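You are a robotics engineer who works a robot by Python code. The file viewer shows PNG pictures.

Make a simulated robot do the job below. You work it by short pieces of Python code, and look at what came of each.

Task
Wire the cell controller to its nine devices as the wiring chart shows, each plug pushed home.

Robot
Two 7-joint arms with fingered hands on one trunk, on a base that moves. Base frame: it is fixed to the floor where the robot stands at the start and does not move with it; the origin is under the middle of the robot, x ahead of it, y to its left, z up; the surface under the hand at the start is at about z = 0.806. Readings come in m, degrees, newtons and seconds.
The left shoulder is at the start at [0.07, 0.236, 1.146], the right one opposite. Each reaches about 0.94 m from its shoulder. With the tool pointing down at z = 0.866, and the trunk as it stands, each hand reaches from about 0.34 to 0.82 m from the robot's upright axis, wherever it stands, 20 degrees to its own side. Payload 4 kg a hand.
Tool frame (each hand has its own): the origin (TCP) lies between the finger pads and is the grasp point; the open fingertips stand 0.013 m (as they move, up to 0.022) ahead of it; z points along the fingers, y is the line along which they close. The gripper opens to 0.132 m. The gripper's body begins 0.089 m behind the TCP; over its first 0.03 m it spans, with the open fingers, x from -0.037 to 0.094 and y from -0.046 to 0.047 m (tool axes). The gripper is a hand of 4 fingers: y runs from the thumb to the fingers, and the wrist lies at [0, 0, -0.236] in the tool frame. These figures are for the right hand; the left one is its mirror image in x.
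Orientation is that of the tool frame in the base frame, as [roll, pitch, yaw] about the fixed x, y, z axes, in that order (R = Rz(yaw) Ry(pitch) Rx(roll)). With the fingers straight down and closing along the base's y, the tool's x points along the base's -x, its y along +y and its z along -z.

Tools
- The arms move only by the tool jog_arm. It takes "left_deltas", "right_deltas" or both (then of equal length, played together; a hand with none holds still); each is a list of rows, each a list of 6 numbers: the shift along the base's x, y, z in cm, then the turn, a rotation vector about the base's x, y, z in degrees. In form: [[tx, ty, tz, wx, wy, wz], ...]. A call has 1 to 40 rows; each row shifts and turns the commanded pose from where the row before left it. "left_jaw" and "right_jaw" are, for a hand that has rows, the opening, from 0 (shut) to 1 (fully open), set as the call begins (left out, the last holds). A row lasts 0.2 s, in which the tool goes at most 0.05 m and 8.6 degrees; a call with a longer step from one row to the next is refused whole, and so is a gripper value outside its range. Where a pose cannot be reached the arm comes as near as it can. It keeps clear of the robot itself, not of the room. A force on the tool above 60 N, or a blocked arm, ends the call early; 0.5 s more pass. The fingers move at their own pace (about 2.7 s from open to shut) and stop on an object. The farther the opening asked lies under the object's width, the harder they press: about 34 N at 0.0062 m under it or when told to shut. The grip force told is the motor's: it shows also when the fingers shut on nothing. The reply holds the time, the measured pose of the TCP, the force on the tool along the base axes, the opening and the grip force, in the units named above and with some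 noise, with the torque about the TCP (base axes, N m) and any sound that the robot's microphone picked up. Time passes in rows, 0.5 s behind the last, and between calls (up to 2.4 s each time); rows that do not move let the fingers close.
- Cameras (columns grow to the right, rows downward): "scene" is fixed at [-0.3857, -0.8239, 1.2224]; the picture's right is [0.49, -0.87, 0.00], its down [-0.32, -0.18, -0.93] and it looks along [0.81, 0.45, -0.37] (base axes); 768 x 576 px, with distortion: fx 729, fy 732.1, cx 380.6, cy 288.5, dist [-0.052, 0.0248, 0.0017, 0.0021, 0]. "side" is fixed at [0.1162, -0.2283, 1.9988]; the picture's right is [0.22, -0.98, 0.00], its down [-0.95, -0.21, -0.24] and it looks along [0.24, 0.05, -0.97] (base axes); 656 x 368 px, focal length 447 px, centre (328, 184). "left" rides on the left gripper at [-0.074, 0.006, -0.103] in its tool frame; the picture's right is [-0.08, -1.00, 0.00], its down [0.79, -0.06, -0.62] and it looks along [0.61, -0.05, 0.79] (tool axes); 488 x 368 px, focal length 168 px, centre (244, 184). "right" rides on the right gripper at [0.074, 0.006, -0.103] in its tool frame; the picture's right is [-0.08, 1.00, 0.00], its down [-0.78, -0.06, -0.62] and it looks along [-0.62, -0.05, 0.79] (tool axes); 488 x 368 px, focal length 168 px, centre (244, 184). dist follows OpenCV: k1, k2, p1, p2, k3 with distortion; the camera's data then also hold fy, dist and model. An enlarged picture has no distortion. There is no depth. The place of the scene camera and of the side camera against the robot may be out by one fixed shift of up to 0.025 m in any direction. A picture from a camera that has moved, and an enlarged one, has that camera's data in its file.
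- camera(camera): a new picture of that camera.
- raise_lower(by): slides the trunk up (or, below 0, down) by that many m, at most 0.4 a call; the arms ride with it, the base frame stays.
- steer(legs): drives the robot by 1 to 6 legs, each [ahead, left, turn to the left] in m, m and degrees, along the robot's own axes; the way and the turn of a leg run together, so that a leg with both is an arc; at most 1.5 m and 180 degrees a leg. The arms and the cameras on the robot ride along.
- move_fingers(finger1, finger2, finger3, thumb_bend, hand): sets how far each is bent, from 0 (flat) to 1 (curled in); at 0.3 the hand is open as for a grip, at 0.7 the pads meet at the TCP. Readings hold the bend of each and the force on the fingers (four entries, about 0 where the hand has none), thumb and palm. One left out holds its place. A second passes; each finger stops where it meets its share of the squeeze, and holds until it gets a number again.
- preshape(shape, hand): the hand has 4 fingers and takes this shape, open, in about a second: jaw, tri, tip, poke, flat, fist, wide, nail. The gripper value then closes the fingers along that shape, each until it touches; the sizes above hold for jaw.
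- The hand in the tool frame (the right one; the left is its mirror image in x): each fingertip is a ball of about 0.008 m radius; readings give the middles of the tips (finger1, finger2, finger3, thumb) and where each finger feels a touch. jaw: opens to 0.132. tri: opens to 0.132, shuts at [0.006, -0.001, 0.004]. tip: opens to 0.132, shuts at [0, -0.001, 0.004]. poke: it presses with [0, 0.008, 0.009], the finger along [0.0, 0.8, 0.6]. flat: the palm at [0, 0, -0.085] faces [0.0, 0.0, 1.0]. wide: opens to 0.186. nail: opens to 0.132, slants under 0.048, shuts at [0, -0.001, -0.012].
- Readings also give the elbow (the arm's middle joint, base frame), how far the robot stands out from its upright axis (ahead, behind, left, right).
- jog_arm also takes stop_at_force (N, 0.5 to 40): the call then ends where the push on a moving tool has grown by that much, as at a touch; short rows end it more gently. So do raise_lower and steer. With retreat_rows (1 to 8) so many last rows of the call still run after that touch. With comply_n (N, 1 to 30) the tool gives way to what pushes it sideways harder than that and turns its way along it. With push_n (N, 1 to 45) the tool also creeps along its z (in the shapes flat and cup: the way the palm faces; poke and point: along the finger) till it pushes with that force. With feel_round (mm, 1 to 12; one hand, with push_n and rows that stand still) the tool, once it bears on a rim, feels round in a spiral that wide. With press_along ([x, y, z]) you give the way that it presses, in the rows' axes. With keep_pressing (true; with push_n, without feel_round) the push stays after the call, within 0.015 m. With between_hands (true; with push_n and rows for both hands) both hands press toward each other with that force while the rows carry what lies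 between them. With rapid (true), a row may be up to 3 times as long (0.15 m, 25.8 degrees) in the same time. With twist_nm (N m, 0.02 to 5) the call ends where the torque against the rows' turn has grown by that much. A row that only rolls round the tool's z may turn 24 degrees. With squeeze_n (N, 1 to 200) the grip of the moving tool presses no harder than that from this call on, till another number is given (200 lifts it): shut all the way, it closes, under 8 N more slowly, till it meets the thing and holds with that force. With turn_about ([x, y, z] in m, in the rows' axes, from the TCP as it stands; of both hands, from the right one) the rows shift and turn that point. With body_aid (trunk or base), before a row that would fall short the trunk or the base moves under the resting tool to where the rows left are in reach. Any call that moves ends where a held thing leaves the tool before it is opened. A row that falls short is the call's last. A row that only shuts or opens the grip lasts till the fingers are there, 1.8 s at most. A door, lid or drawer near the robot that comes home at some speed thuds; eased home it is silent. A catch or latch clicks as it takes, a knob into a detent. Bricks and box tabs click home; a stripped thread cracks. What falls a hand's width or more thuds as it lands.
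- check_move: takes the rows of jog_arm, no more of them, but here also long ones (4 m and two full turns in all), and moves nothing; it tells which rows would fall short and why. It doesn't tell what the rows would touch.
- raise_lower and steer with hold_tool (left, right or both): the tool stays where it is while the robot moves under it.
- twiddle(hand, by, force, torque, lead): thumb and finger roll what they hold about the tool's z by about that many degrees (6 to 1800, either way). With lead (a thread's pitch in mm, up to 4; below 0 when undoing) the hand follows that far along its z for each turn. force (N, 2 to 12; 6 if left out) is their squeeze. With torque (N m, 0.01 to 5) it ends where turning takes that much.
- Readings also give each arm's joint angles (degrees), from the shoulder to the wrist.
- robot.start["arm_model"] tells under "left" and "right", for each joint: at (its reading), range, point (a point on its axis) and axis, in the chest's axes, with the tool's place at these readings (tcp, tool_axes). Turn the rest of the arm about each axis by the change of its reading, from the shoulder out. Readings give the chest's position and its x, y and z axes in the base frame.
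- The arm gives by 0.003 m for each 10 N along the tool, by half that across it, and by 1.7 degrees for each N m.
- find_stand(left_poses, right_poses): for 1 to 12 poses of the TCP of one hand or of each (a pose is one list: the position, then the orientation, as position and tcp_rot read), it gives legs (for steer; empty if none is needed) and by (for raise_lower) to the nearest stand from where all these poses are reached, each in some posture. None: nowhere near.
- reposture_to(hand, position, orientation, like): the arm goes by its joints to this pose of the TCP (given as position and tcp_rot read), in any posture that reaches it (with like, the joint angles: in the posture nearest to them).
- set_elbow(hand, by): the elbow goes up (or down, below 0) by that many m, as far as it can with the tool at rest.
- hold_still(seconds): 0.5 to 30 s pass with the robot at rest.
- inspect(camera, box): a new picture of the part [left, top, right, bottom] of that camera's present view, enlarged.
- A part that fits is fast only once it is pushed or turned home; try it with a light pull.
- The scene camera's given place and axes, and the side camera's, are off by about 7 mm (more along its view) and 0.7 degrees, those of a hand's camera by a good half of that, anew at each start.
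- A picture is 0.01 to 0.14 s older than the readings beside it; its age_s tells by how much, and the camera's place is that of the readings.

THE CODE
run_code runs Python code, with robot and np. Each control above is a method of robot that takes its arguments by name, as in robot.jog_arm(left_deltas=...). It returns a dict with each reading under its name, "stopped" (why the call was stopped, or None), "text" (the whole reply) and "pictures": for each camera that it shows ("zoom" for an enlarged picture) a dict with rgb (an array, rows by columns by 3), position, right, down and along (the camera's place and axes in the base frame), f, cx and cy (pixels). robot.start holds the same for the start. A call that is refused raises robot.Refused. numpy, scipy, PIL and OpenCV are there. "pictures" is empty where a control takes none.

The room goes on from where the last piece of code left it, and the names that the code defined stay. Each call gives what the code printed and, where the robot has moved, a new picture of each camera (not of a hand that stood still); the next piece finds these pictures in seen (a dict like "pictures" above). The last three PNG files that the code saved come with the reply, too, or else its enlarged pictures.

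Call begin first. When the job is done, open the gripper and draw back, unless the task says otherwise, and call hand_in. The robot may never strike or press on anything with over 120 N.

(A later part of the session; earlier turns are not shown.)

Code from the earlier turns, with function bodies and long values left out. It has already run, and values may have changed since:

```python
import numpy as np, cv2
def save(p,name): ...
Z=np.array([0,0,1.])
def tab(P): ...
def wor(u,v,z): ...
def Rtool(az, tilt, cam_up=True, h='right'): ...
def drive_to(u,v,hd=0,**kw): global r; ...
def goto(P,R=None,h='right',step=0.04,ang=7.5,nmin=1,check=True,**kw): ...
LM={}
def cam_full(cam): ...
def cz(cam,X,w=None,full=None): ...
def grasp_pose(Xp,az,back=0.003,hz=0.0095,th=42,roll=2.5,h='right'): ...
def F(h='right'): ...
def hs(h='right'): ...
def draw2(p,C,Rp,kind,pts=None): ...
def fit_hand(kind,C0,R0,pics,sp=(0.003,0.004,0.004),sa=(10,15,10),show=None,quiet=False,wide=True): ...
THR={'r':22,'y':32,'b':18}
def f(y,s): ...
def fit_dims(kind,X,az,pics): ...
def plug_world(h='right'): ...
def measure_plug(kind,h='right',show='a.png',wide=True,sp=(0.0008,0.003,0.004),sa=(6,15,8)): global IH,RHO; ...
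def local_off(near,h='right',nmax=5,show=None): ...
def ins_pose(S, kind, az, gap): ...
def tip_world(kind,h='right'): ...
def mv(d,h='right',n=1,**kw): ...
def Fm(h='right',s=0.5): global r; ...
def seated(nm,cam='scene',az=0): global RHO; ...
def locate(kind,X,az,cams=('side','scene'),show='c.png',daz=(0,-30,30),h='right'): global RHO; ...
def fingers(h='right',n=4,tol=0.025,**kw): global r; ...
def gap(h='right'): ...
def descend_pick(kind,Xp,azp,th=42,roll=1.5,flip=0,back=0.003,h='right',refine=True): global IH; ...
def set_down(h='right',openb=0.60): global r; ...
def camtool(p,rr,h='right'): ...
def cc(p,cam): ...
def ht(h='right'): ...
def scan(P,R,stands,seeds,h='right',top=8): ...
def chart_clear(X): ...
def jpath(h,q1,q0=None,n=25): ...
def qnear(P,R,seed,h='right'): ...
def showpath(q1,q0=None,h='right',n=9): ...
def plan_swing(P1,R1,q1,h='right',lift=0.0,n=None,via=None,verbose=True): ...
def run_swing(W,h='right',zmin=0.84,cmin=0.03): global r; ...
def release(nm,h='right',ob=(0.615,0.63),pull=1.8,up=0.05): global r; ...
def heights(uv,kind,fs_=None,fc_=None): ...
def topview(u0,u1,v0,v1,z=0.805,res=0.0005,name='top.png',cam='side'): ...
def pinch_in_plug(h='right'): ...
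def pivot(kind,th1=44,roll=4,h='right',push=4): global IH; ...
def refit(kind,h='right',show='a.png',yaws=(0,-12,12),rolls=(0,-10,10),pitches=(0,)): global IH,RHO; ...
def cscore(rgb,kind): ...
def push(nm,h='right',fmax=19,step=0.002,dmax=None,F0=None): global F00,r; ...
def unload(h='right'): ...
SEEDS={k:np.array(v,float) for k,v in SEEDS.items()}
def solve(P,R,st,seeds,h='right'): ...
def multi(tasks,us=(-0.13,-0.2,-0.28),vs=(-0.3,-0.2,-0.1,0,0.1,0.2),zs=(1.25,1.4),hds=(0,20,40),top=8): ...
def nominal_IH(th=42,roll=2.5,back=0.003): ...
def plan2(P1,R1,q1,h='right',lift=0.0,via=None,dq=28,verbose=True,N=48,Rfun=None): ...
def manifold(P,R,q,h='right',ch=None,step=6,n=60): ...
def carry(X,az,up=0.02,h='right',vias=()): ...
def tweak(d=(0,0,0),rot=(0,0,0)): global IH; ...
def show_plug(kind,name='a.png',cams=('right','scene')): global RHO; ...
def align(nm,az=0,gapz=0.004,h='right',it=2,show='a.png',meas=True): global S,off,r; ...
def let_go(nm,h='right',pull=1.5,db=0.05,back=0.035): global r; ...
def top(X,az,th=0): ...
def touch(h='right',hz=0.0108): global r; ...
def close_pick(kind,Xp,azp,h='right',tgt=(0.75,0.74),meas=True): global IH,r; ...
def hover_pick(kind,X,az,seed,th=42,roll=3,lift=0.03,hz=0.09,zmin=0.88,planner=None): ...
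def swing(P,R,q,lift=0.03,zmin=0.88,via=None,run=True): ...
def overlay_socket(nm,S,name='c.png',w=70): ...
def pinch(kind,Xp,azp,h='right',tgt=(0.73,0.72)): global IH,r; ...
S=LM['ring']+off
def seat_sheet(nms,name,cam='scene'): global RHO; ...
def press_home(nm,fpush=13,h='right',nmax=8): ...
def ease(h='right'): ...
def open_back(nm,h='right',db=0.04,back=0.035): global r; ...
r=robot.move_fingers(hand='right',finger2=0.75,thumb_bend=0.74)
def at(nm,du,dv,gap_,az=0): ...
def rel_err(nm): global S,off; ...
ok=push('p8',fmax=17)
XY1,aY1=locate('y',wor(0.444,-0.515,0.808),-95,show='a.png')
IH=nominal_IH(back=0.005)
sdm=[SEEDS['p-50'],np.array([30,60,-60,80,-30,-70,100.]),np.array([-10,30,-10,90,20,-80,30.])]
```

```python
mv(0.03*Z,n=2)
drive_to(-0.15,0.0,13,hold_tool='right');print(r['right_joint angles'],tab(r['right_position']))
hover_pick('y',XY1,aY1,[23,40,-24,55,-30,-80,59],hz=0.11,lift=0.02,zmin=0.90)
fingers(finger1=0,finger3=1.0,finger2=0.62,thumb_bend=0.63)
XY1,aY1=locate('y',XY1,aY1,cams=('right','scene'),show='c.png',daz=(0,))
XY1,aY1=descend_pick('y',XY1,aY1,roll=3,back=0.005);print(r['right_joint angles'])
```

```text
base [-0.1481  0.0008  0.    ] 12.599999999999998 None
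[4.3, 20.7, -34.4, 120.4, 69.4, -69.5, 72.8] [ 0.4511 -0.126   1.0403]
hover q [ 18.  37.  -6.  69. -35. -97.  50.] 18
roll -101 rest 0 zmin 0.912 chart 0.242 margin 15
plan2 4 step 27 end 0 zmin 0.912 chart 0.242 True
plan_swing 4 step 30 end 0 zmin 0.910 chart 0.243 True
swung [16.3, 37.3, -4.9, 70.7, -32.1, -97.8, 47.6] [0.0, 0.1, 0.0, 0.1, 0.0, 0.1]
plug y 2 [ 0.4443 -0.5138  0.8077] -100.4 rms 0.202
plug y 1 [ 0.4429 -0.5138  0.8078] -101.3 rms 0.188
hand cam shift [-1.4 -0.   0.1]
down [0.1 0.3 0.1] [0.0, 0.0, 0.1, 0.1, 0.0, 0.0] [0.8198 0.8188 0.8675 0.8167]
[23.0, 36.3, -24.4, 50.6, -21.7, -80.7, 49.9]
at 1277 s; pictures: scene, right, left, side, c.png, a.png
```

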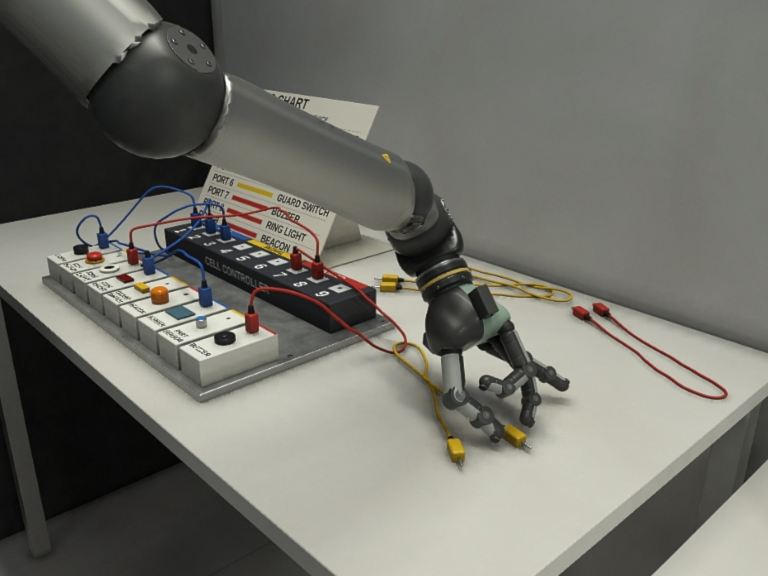

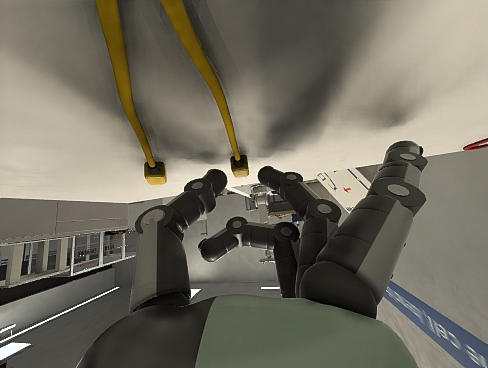

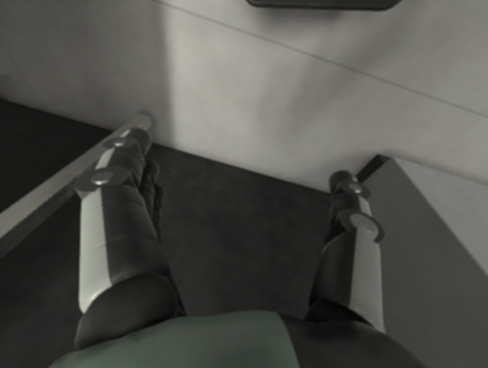

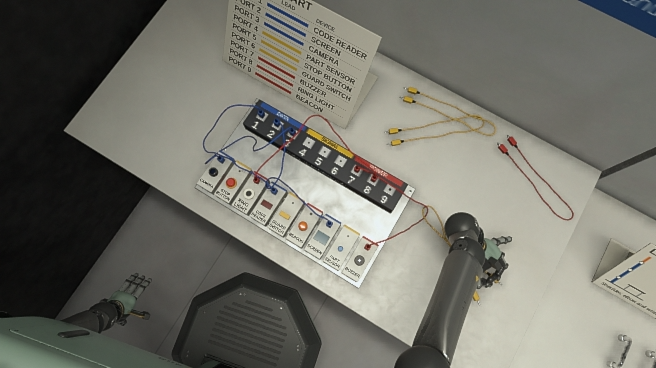

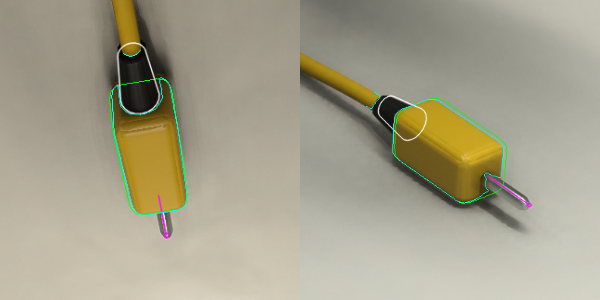

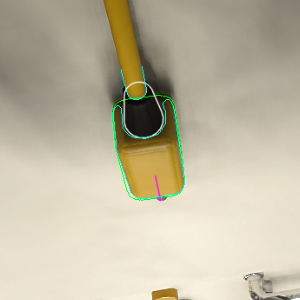

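```python
close_pick('y',XY1,aY1)
assert min(r['right_finger forces'][1],r['right_finger forces'][4])>9
goto(wor(0.445,-0.46,0.90),step=0.02)
Pm=wor(0.44,-0.40,0.96);Rm=Rtool(10,55)
q=qnear(Pm,Rm,[-5,25,-5,105,10,-55,110]);print(q.round(),r['right_joint angles'])
swing(Pm,Rm,q,lift=0.02,zmin=0.86)
fingers(finger1=0.3)
drive_to(-0.34,-0.03,13,hold_tool='right');print(r['right_joint angles'],tab(r['right_position']),r['right_finger forces'])
save(cz('scene',wor(0.45,-0.36,0.87),260),'b.png')
```

```text
touch [ 0.5 -1.7  3.6] [0.0, 0.0, 0.0, 0.0, 3.1, 0.0] [0.013  0.011  0.0607 0.0113]
closed [0.0, 0.66, 1.0, 0.7] [0.0, 14.1, 0.0, 0.0, 18.0, 0.0] gap 10.5
[0.1, 14.0, 0.0, 0.0, 13.9, 0.1]
fit 1 d [-0.4  0.3  0.5] rot [1.  0.5 0.1] off [] rms 0.185
in hand [-0.2  3.2 11.6] phi 47.5 axis [-0.179 -0.984 -0.01 ]
pinch [-5.1 -1.2  5.3]
[-14.  13.  45. 101. -51. -28. 114.] [17.2, 34.6, -11.5, 70.9, -27.4, -98.5, 48.9]
roll 92 rest 0 zmin 0.873 chart 0.313 margin 32
plan2 4 step 27 end 0 zmin 0.873 chart 0.313 True
plan_swing 3 step 43 end 0 zmin 0.885 chart 0.300 True
swung [-14.9, 12.9, 44.8, 101.9, -51.3, -28.0, 114.2] [0.0, 13.8, 0.0, 0.1, 13.8, 0.0]
base [-0.3384 -0.0343  0.    ] 12.2 None
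[13.9, 20.6, 28.2, 71.1, -37.1, -32.0, 102.9] [ 0.4361 -0.4022  0.9609] [0.1, 13.7, 0.1, 0.0, 13.8, 0.0]
at 1295 s; pictures: scene, right, left, side, a.png, b.png
```

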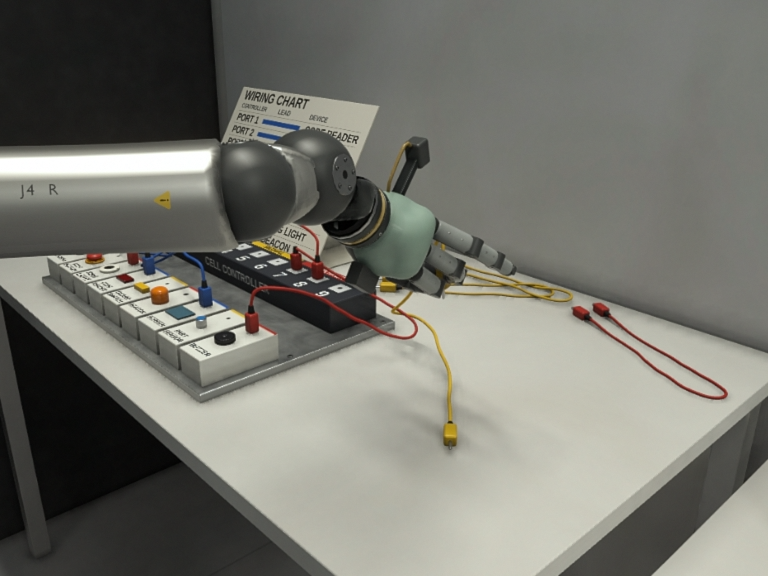

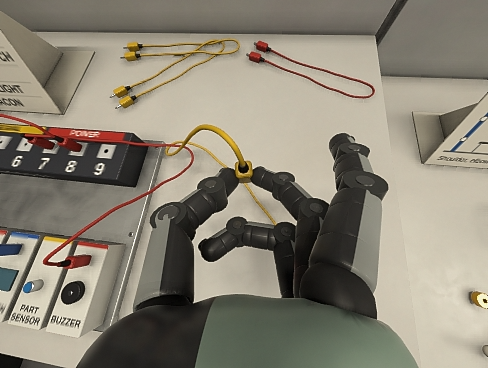

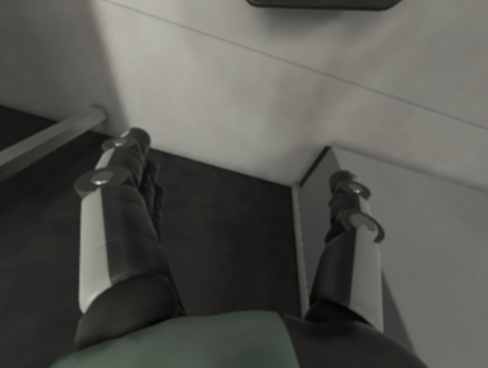

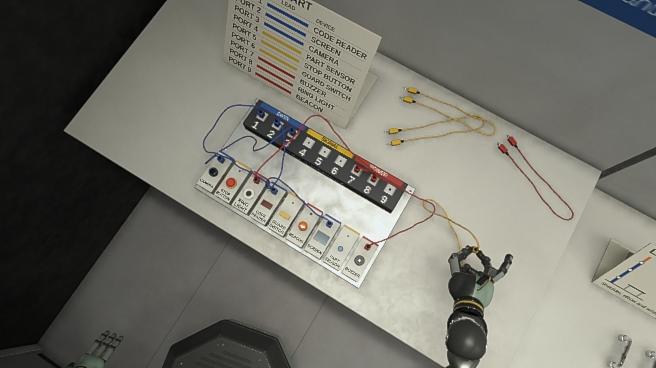

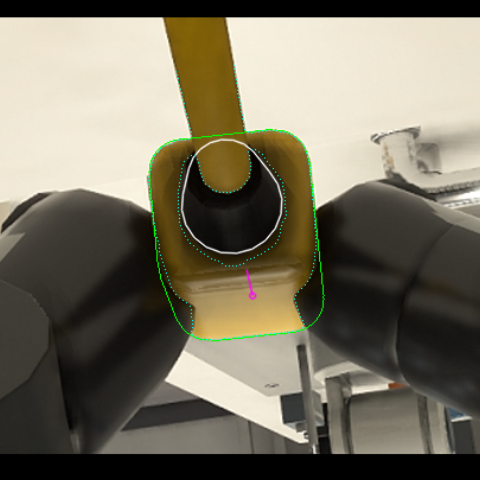

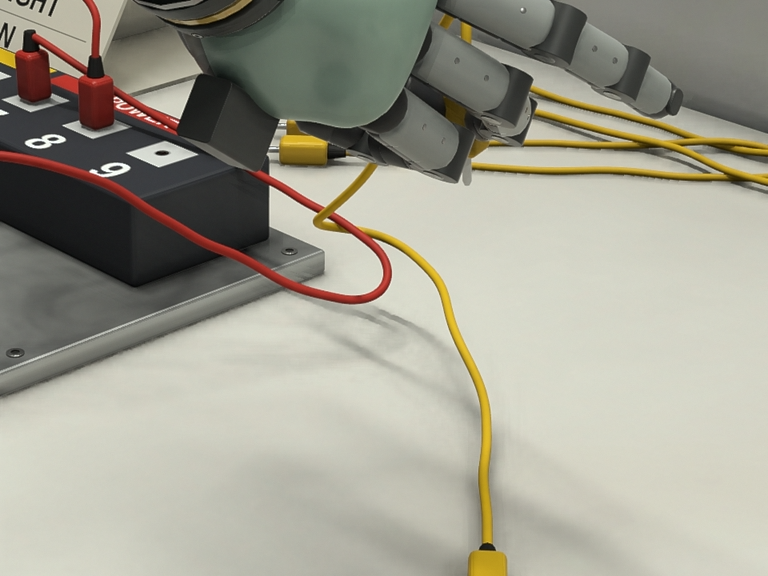

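```python
goto(wor(0.45,-0.35,1.17),Rtool(10,72),step=0.008,stop_at_force=3);print(F(),r['stopped'],r['right_joint angles'])
save(robot.inspect(camera='scene',box=[250,60,650,460])['pictures']['zoom'],'a.png')
goto(wor(0.45,-0.35,1.35),Rtool(10,85),step=0.008,stop_at_force=3);print(F(),r['stopped'],r['right_joint angles'])
r=robot.hold_still(seconds=1.5)
save(robot.inspect(camera='scene',box=[250,60,650,460])['pictures']['zoom'],'b.png')
```

```text
[-0.2 -0.6 -0.1] None [15.9, 16.0, 31.3, 96.9, -42.5, -38.6, 114.3]
[ 0.4  0.7 -0.5] None [27.0, 19.5, 33.8, 104.9, -50.4, -40.9, 124.3]
at 1314 s; pictures: scene, right, side, a.png, b.png
```

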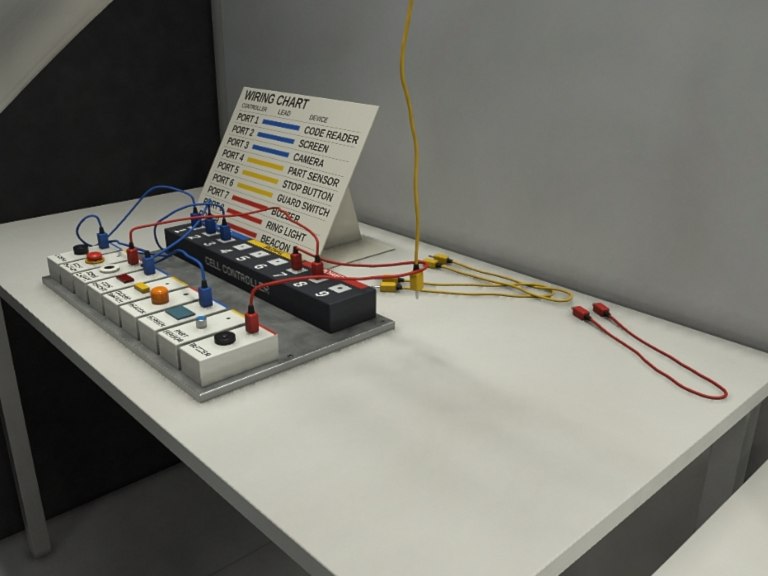

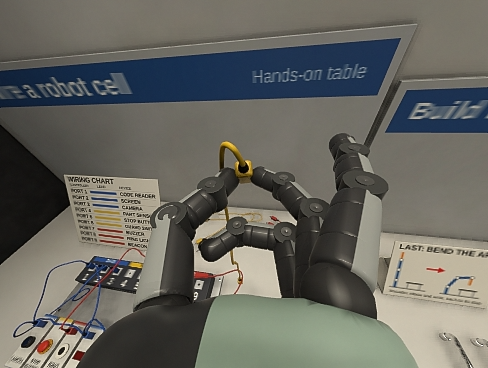

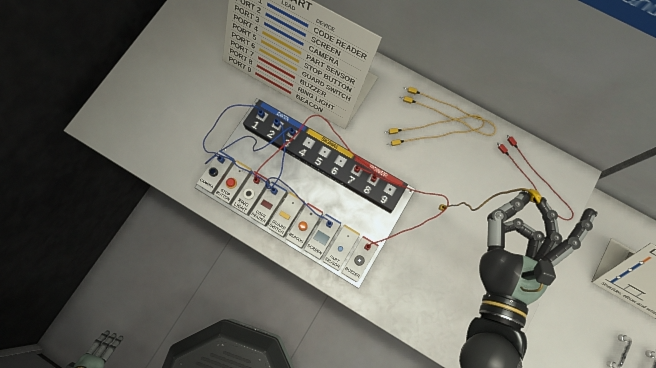

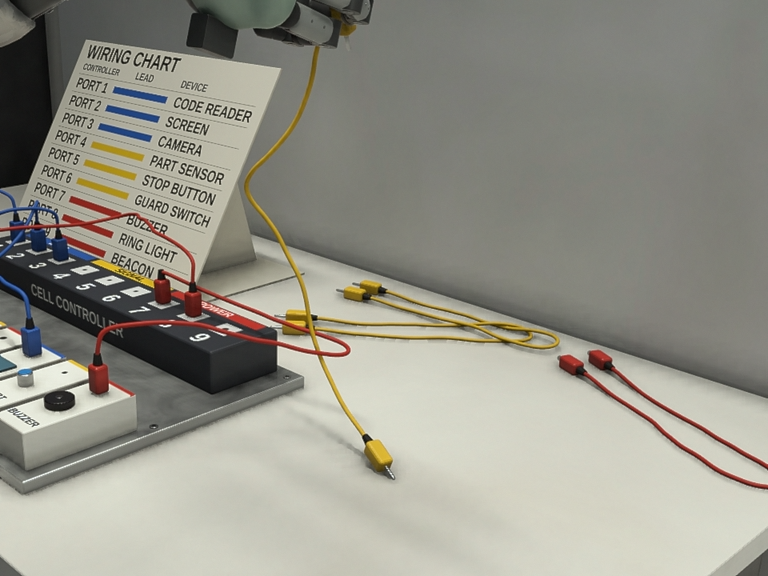

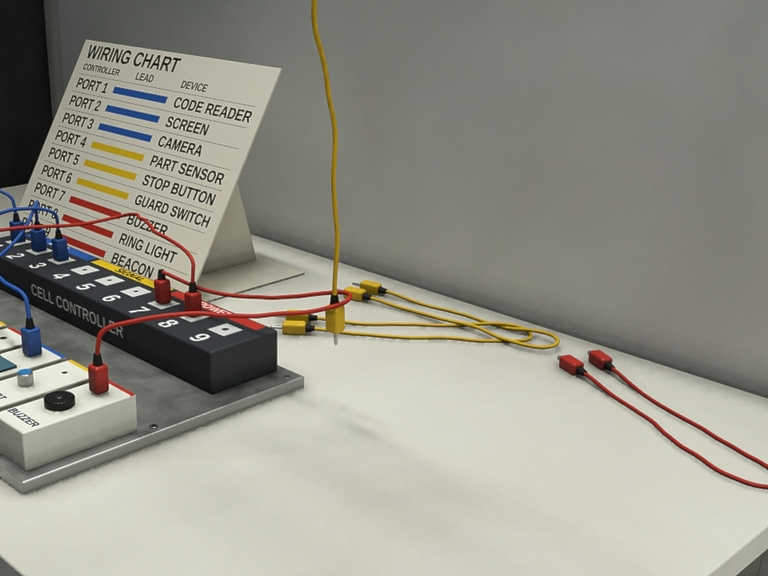

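```python
mv(wor(0.0,0.055,0.01)-wor(0,0,0),n=10,stop_at_force=3)
r=robot.hold_still(seconds=1.5)
save(robot.inspect(camera='scene',box=[280,180,520,420])['pictures']['zoom'],'a.png')
save(cz('side',wor(0.47,-0.3,0.87),130),'b.png')
```

```text
at 1321 s; pictures: scene, right, side, a.png, b.png
```

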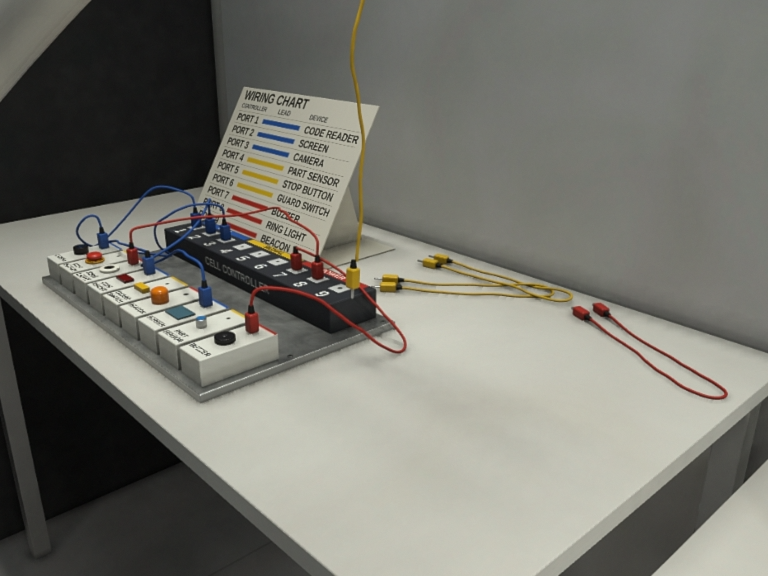

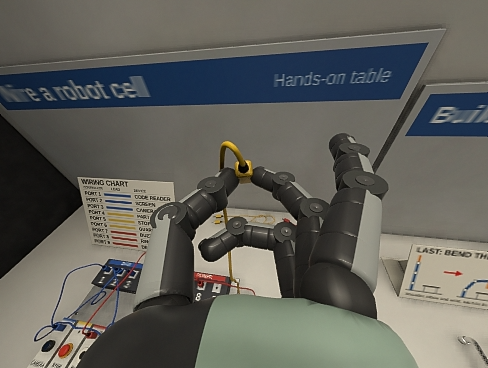

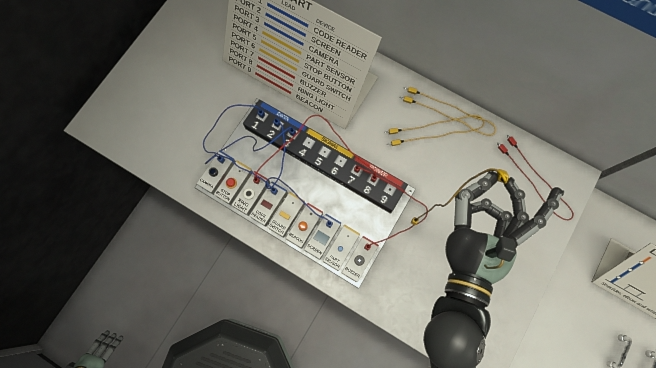

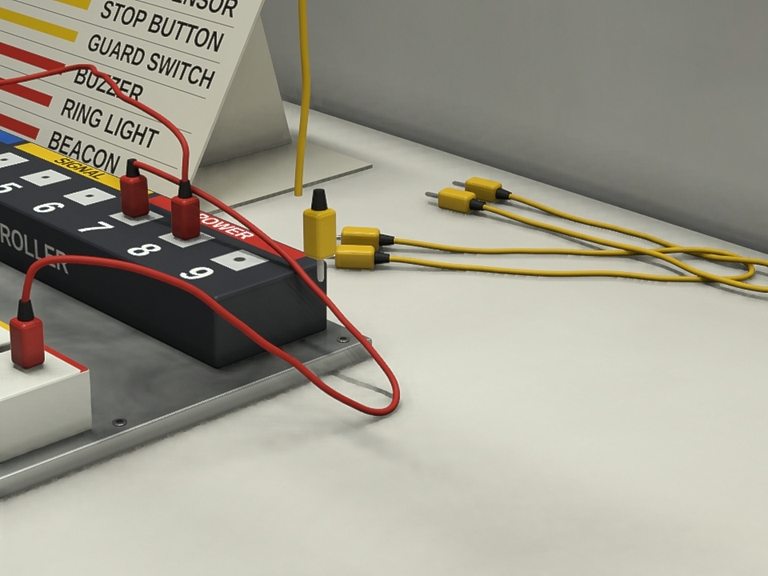

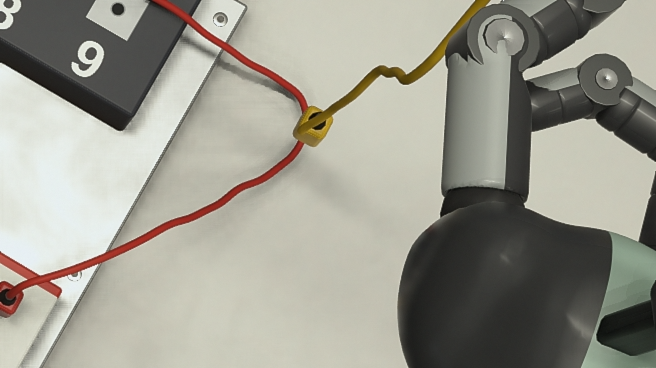

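```python
r=robot.hold_still(seconds=4)
goto(wor(0.56,-0.49,1.345),step=0.007);r=robot.hold_still(seconds=3)
save(robot.inspect(camera='scene',box=[330,150,730,450])['pictures']['zoom'],'a.png')
goto(wor(0.555,-0.48,1.285),step=0.005);r=robot.hold_still(seconds=1)
for (u,v,z),tl in (((0.48,-0.36,1.225),80),((0.39,-0.23,1.14),70),((0.315,-0.125,1.05),58)):
    goto(wor(u,v,z),Rtool(5,tl),step=0.01);print(r['right_joint angles'],F())
measure_plug('y',wide=False,sp=(0.0005,0.003,0.004),show='b.png');print(pinch_in_plug())
```

```text
[20.3, 14.0, 30.1, 96.3, -32.5, -36.3, 107.4] [-0.2 -0.3  0.3]
[5.1, 1.7, 15.3, 113.5, -11.8, -48.3, 96.3] [-0.2  0.3 -0.7]
[-2.8, -3.0, -7.6, 114.7, 24.0, -52.1, 75.6] [ 0.   1.6 -0.3]
fit 1 d [-0.3  0.1  2.2] rot [  0.1 -12.2   0.3] off [] rms 0.186
in hand [-1.4  3.3  9.8] phi 59.6 axis [-0.03  -0.015 -0.999]
[-4.  -1.2  4. ]
at 1358 s; pictures: scene, right, side, a.png, b.png
```

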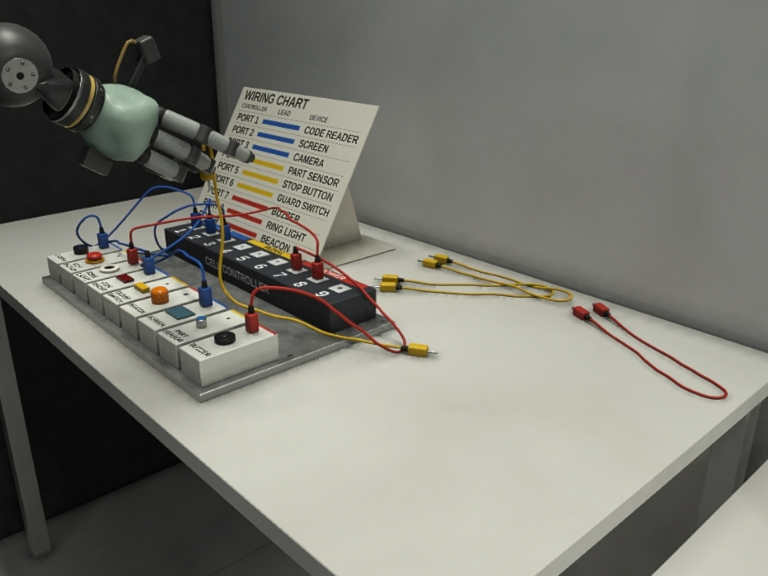

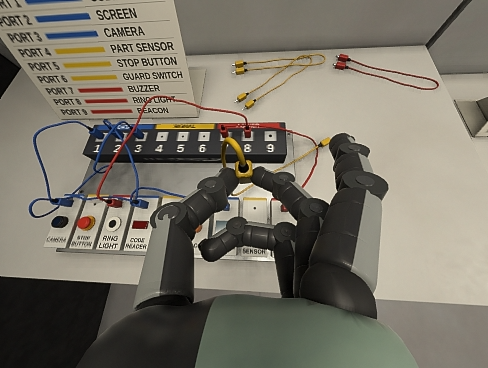

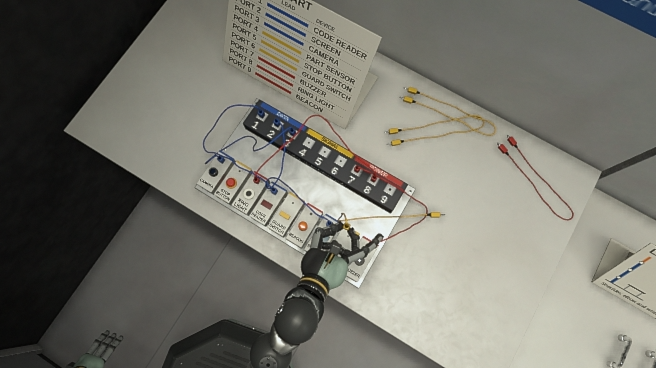

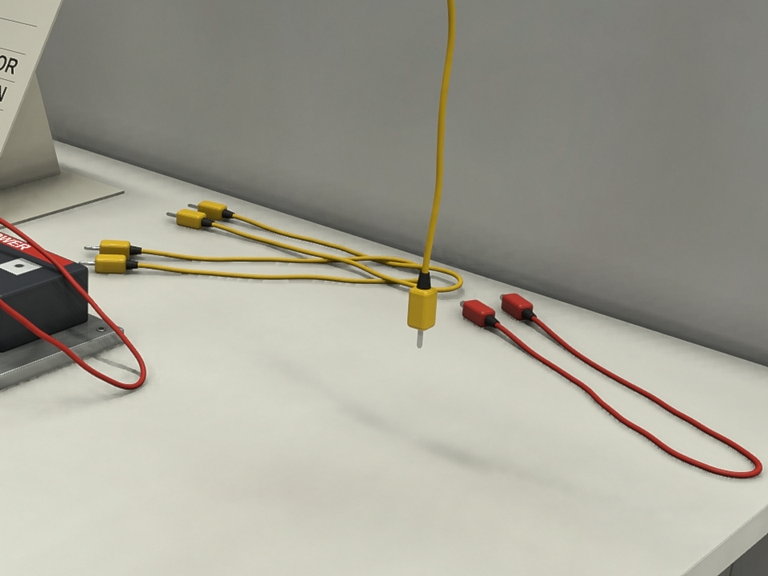

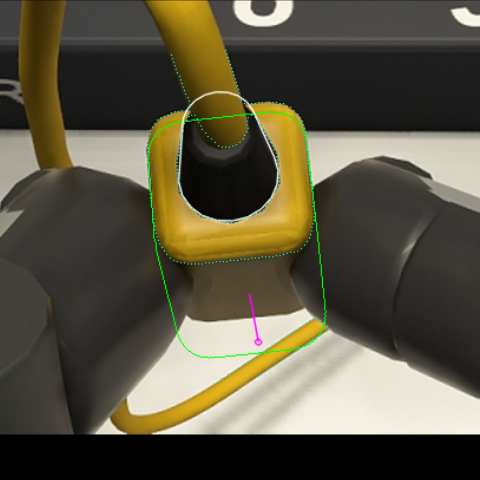

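```python
THR['y']=18
tweak((0.3,-0.1,-3.5),(0,12,0))
refit('y',yaws=(0,),rolls=(0,),pitches=(0,5,-5));print(IH[0]*1000,r['right_finger forces'],gap(),r['right_touch'])
show_plug('y','b.png')
```

```text
refit [-0.9  0.1  1. ] [ 0.8 -3.   0.1] rms 0.173 pinch [-4.6 -1.1  5.7] phi 50.6
[ 0.0424  3.2398 11.5969] [0.0, 13.8, 0.0, 0.0, 13.7, 0.1] 0.010515467184268126 [None, [0.0003, 0.0099, 0.004], None, [0.0001, -0.0039, 0.0031]]
at 1358 s; pictures: a.png, b.png
```

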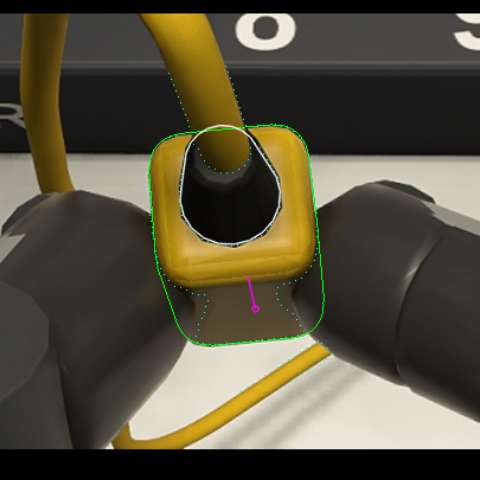

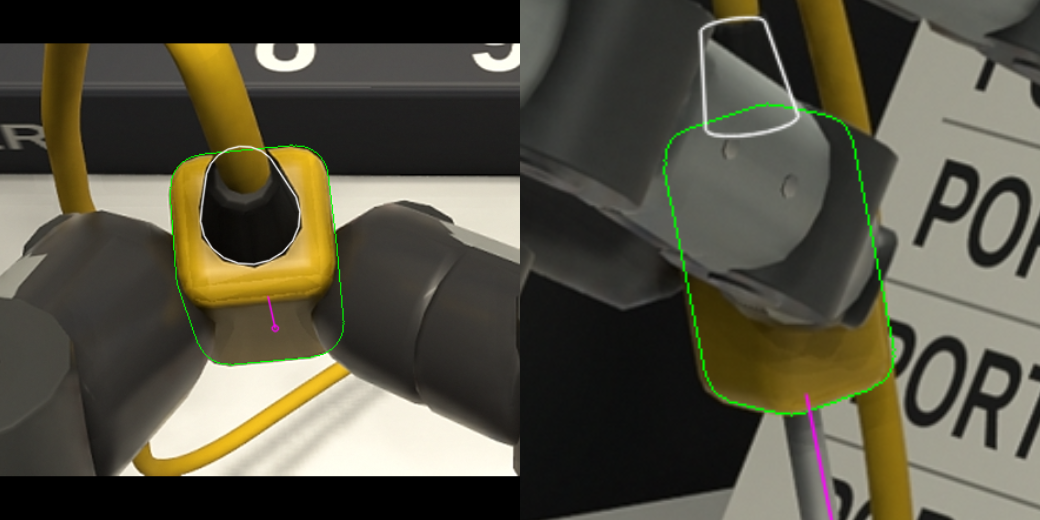

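```python
tweak((0,0,0),(0,1.0,0))
fingers(finger3=0.0);print(r['right_bend'],r['right_finger forces'])
drive_to(-0.33,0.0,14,hold_tool='right')
Pi,Ri=at('part',0,0,0.05)
q=qnear(Pi,Ri,[-2,11,-13,95,21,-48,104]);print(q.round(),r['right_joint angles'])
swing(Pi,Ri,q,lift=0.0,zmin=0.89)
measure_plug('y',wide=False,sp=(0.0003,0.003,0.004));print(pinch_in_plug())
save(cz('scene',LM['part']+0.03*Z,150),'b.png')
p=cam_full('right');save(cv2.resize(p['rgb'],None,fx=2,fy=2),'c.png')
```

```text
[0.3, 0.66, 0.0, 0.7] [0.1, 13.6, 0.0, 0.0, 13.5, 0.1]
base [-0.3316  0.004   0.    ] 14.2 None
[ -3.  10. -11. 100.  21. -50. 100.] [-6.9, -1.3, 0.7, 118.9, 12.7, -53.6, 82.7]
roll 4 rest 0 zmin 0.918 chart 0.293 margin 33
plan2 1 step 19 end 0 zmin 0.918 chart 0.293 True
plan_swing 1 step 19 end 0 zmin 0.918 chart 0.293 True
swung [-3.2, 10.2, -11.3, 101.0, 21.6, -49.5, 98.9] [0.0, 13.6, 0.0, 0.0, 13.5, 0.1]
fit 1 d [-0.1 -0.   0. ] rot [-0.2 -1.1 -0. ] off [] rms 0.171
in hand [ 0.1  3.2 11.5] phi 50.6 axis [-0.016  0.003 -1.   ]
[-4.5 -1.1  5.7]
at 1367 s; pictures: scene, right, left, side, a.png, b.png, c.png
```

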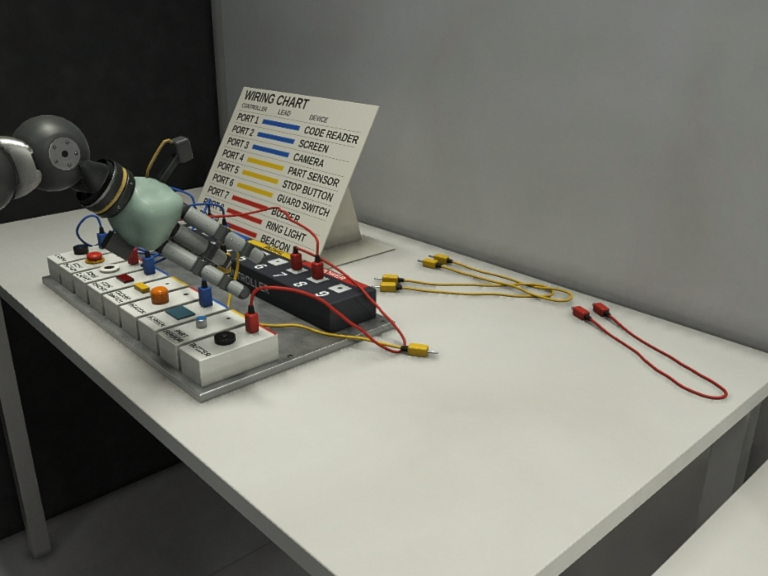

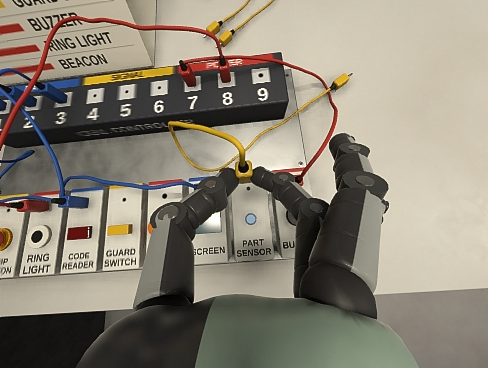

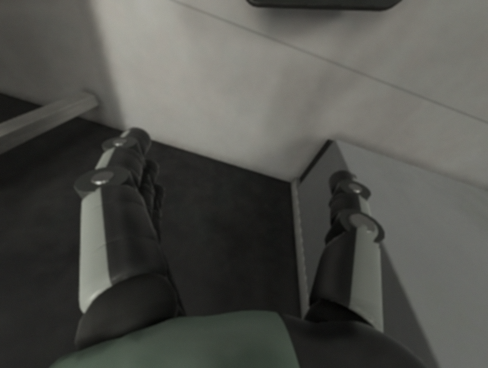

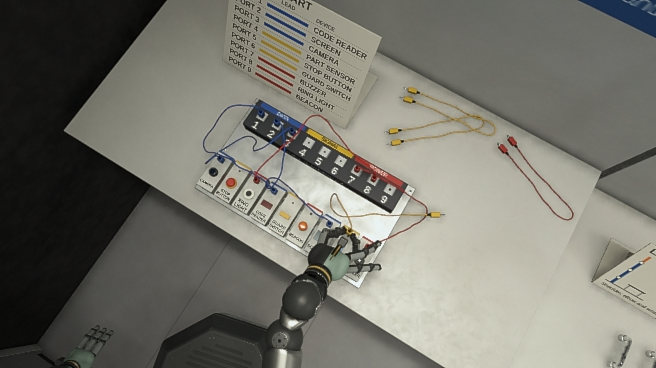

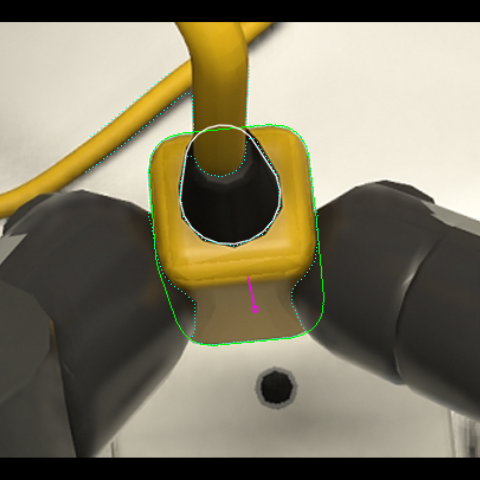

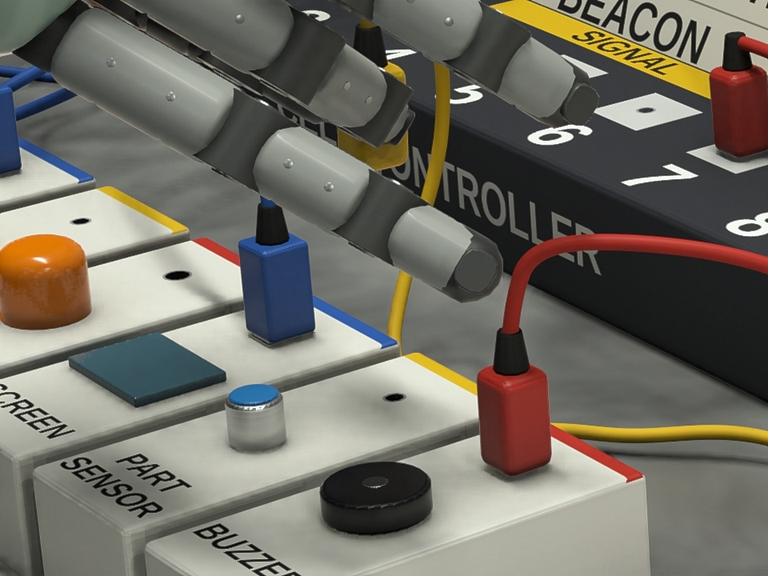

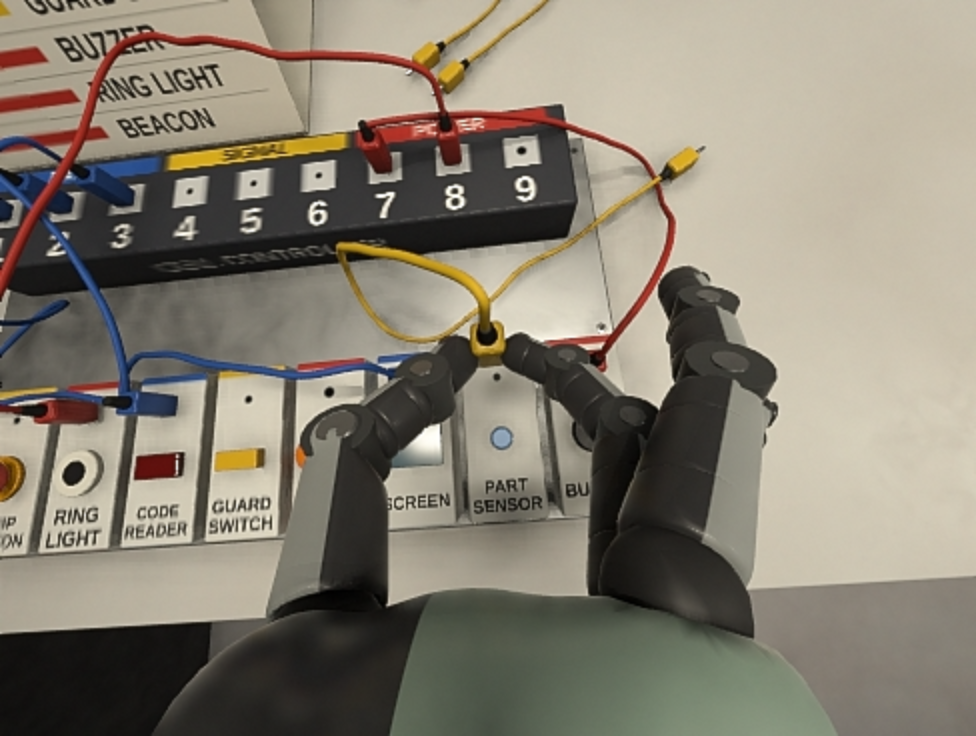

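```python
def creep(nm,gap_=0.003,tol=0.00045,it=4,bias=(0,0)):
    b=wor(bias[0],bias[1],0)-wor(0,0,0)
    for i in range(it):
        e=rel_err(nm)-b
        if np.hypot(e[0],e[1])<tol and abs(e[2]-gap_)<0.0015: break
        d=np.array([-e[0],-e[1],gap_-e[2]]);mv(d,n=max(1,int(np.linalg.norm(d)/0.006)+1),stop_at_force=4)
        if r['stopped']: print('touched',F(),r['right_finger forces']);break
    return e
def pin_view(nm,name='b.png',w=40):
    z=cz('scene',LM[nm]+0.006*Z,w);im=z['rgb'].copy()
    save(im,name)
Pi,Ri=at('part',0,0,0.025);goto(Pi,Ri,step=0.012,check=False,stop_at_force=4)
e=creep('part',0.0025);print(F(),r['right_finger forces'])
pin_view('part');overlay_socket('part',S,w=110)
```

```text
offset [-1.4 -0.8  0.2] ['beacon', 'p9', 'guard', 'p6', 'p5'] rms 0.41
  err [-1.1  1.7 24. ]
offset [-0.1 -0.7 -0.5] ['beacon', 'p9', 'guard', 'p6', 'p5'] rms 0.43
  err [ 0.8 -0.7  2.3]
offset [-0.2 -2.8 -1.2] ['beacon', 'p9', 'guard', 'p6', 'p5'] rms 0.42
  err [-0.2 -0.   2.7]
[-0.5 -0.4  0.1] [0.0, 13.5, 0.1, 0.0, 13.5, 0.0]
at 1372 s; pictures: scene, right, side, b.png, c.png
```

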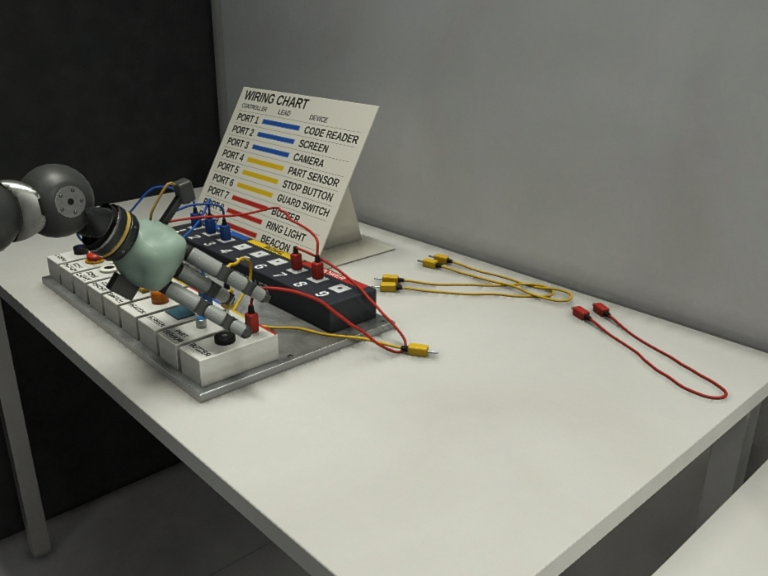

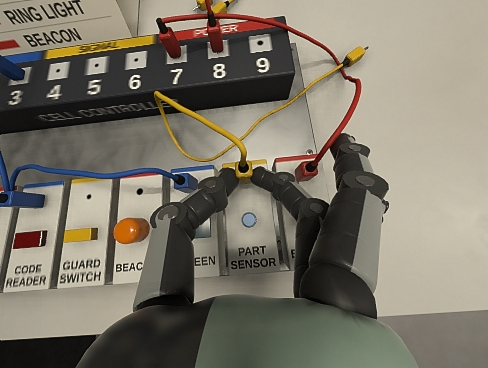

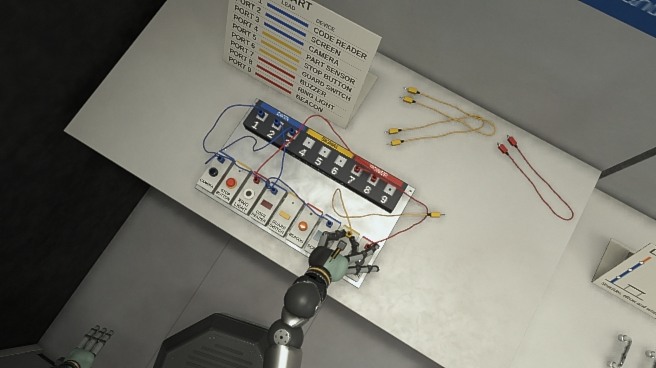

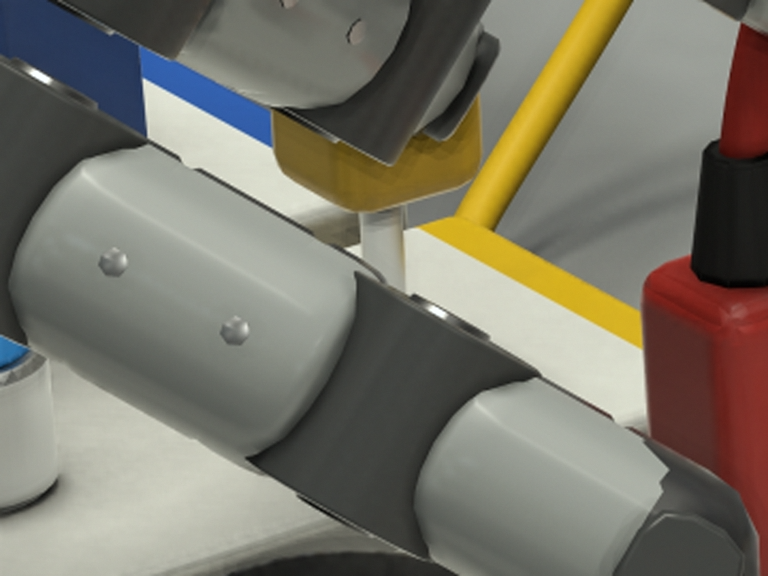

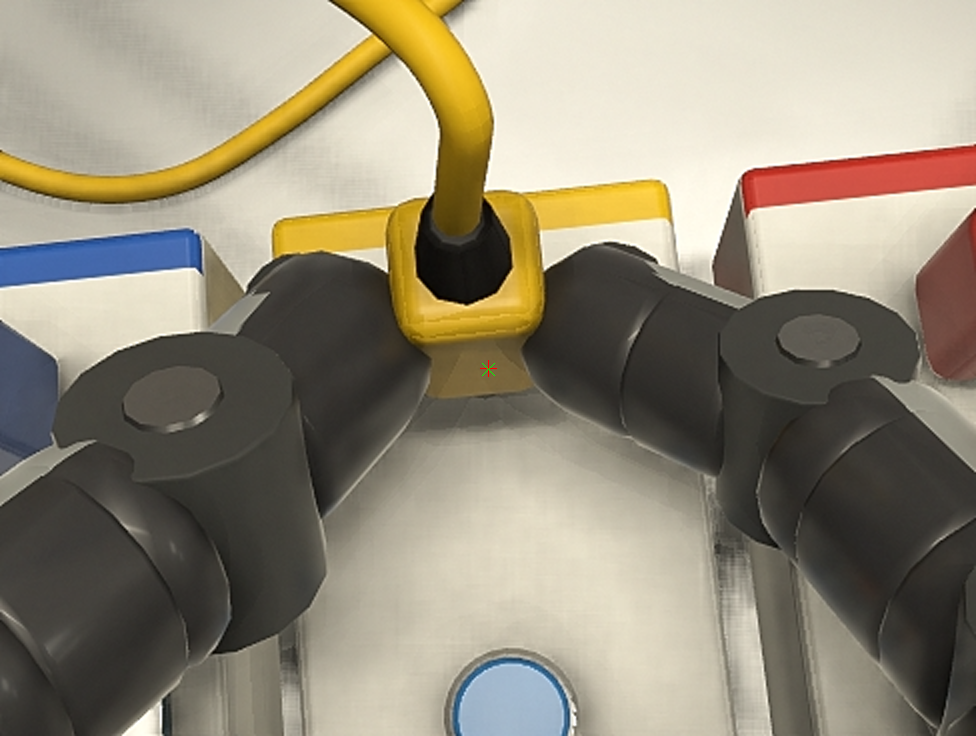

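```python
ok=push('part',fmax=17)
if ok: press_home('part',12.5)
save(cz('scene',LM['part']+0.012*Z,80),'b.png');print(r['right_touch'])
```

```text
d -1.9 [ 0.1 -0.1 -0.4] [0.0, 13.5, 0.0, 0.0, 13.6, 0.1] gap 10.5
  d 0.2 [-0.2 -0.4  0.7] [0.0, 14.0, 0.0, 0.0, 13.5, 0.0] gap 10.5
  d 1.7 [-0.  -0.3  2.6] [0.1, 14.2, 0.0, 0.1, 14.0, 0.0] gap 10.5
  d 1.8 [-0.3 -1.   4.3] [0.0, 14.7, 0.1, 0.0, 13.8, 0.0] gap 10.5
  d 5.4 [ 0.2 -0.7  2.4] [0.0, 14.6, 0.0, 0.1, 13.9, 0.1] gap 10.5
  d 7.1 [-0.4  0.   4.9] [0.0, 14.4, 0.1, 0.1, 14.4, 0.0] gap 10.5
  d 7.4 [-0.9 -0.5  5.6] [0.0, 15.1, 0.1, 0.1, 14.4, 0.1] gap 10.5
  d 7.2 [-1.2 -0.5  7.6] [0.0, 15.1, 0.0, 0.1, 15.1, 0.1] gap 10.5
  d 8.6 [-1.7 -0.7  9.9] [0.0, 15.9, 0.1, 0.0, 15.0, 0.0] gap 10.5
  d 11.5 [-1.1 -0.5  8.4] [0.1, 15.7, 0.0, 0.0, 15.2, 0.1] gap 10.5
SNAP
  press [-0.8 -0.2  8.7] z 21.1 [0.0, 15.7, 0.0, 0.0, 15.2, 0.0]
  press [-1.4 -0.3  8.5] z 19.7 [0.0, 15.5, 0.0, 0.0, 15.3, 0.1]
  press [-0.9 -0.9 11.8] z 19.4 [0.0, 16.0, 0.0, 0.0, 14.9, 0.1]
  press [-1.7 -1.7 13.4] z 18.8 [0.1, 16.4, 0.0, 0.0, 14.8, 0.0]
[None, [-0.0005, 0.0103, 0.0056], None, [0.0, -0.005, 0.0034]]
at 1387 s; pictures: scene, right, side, b.png
```

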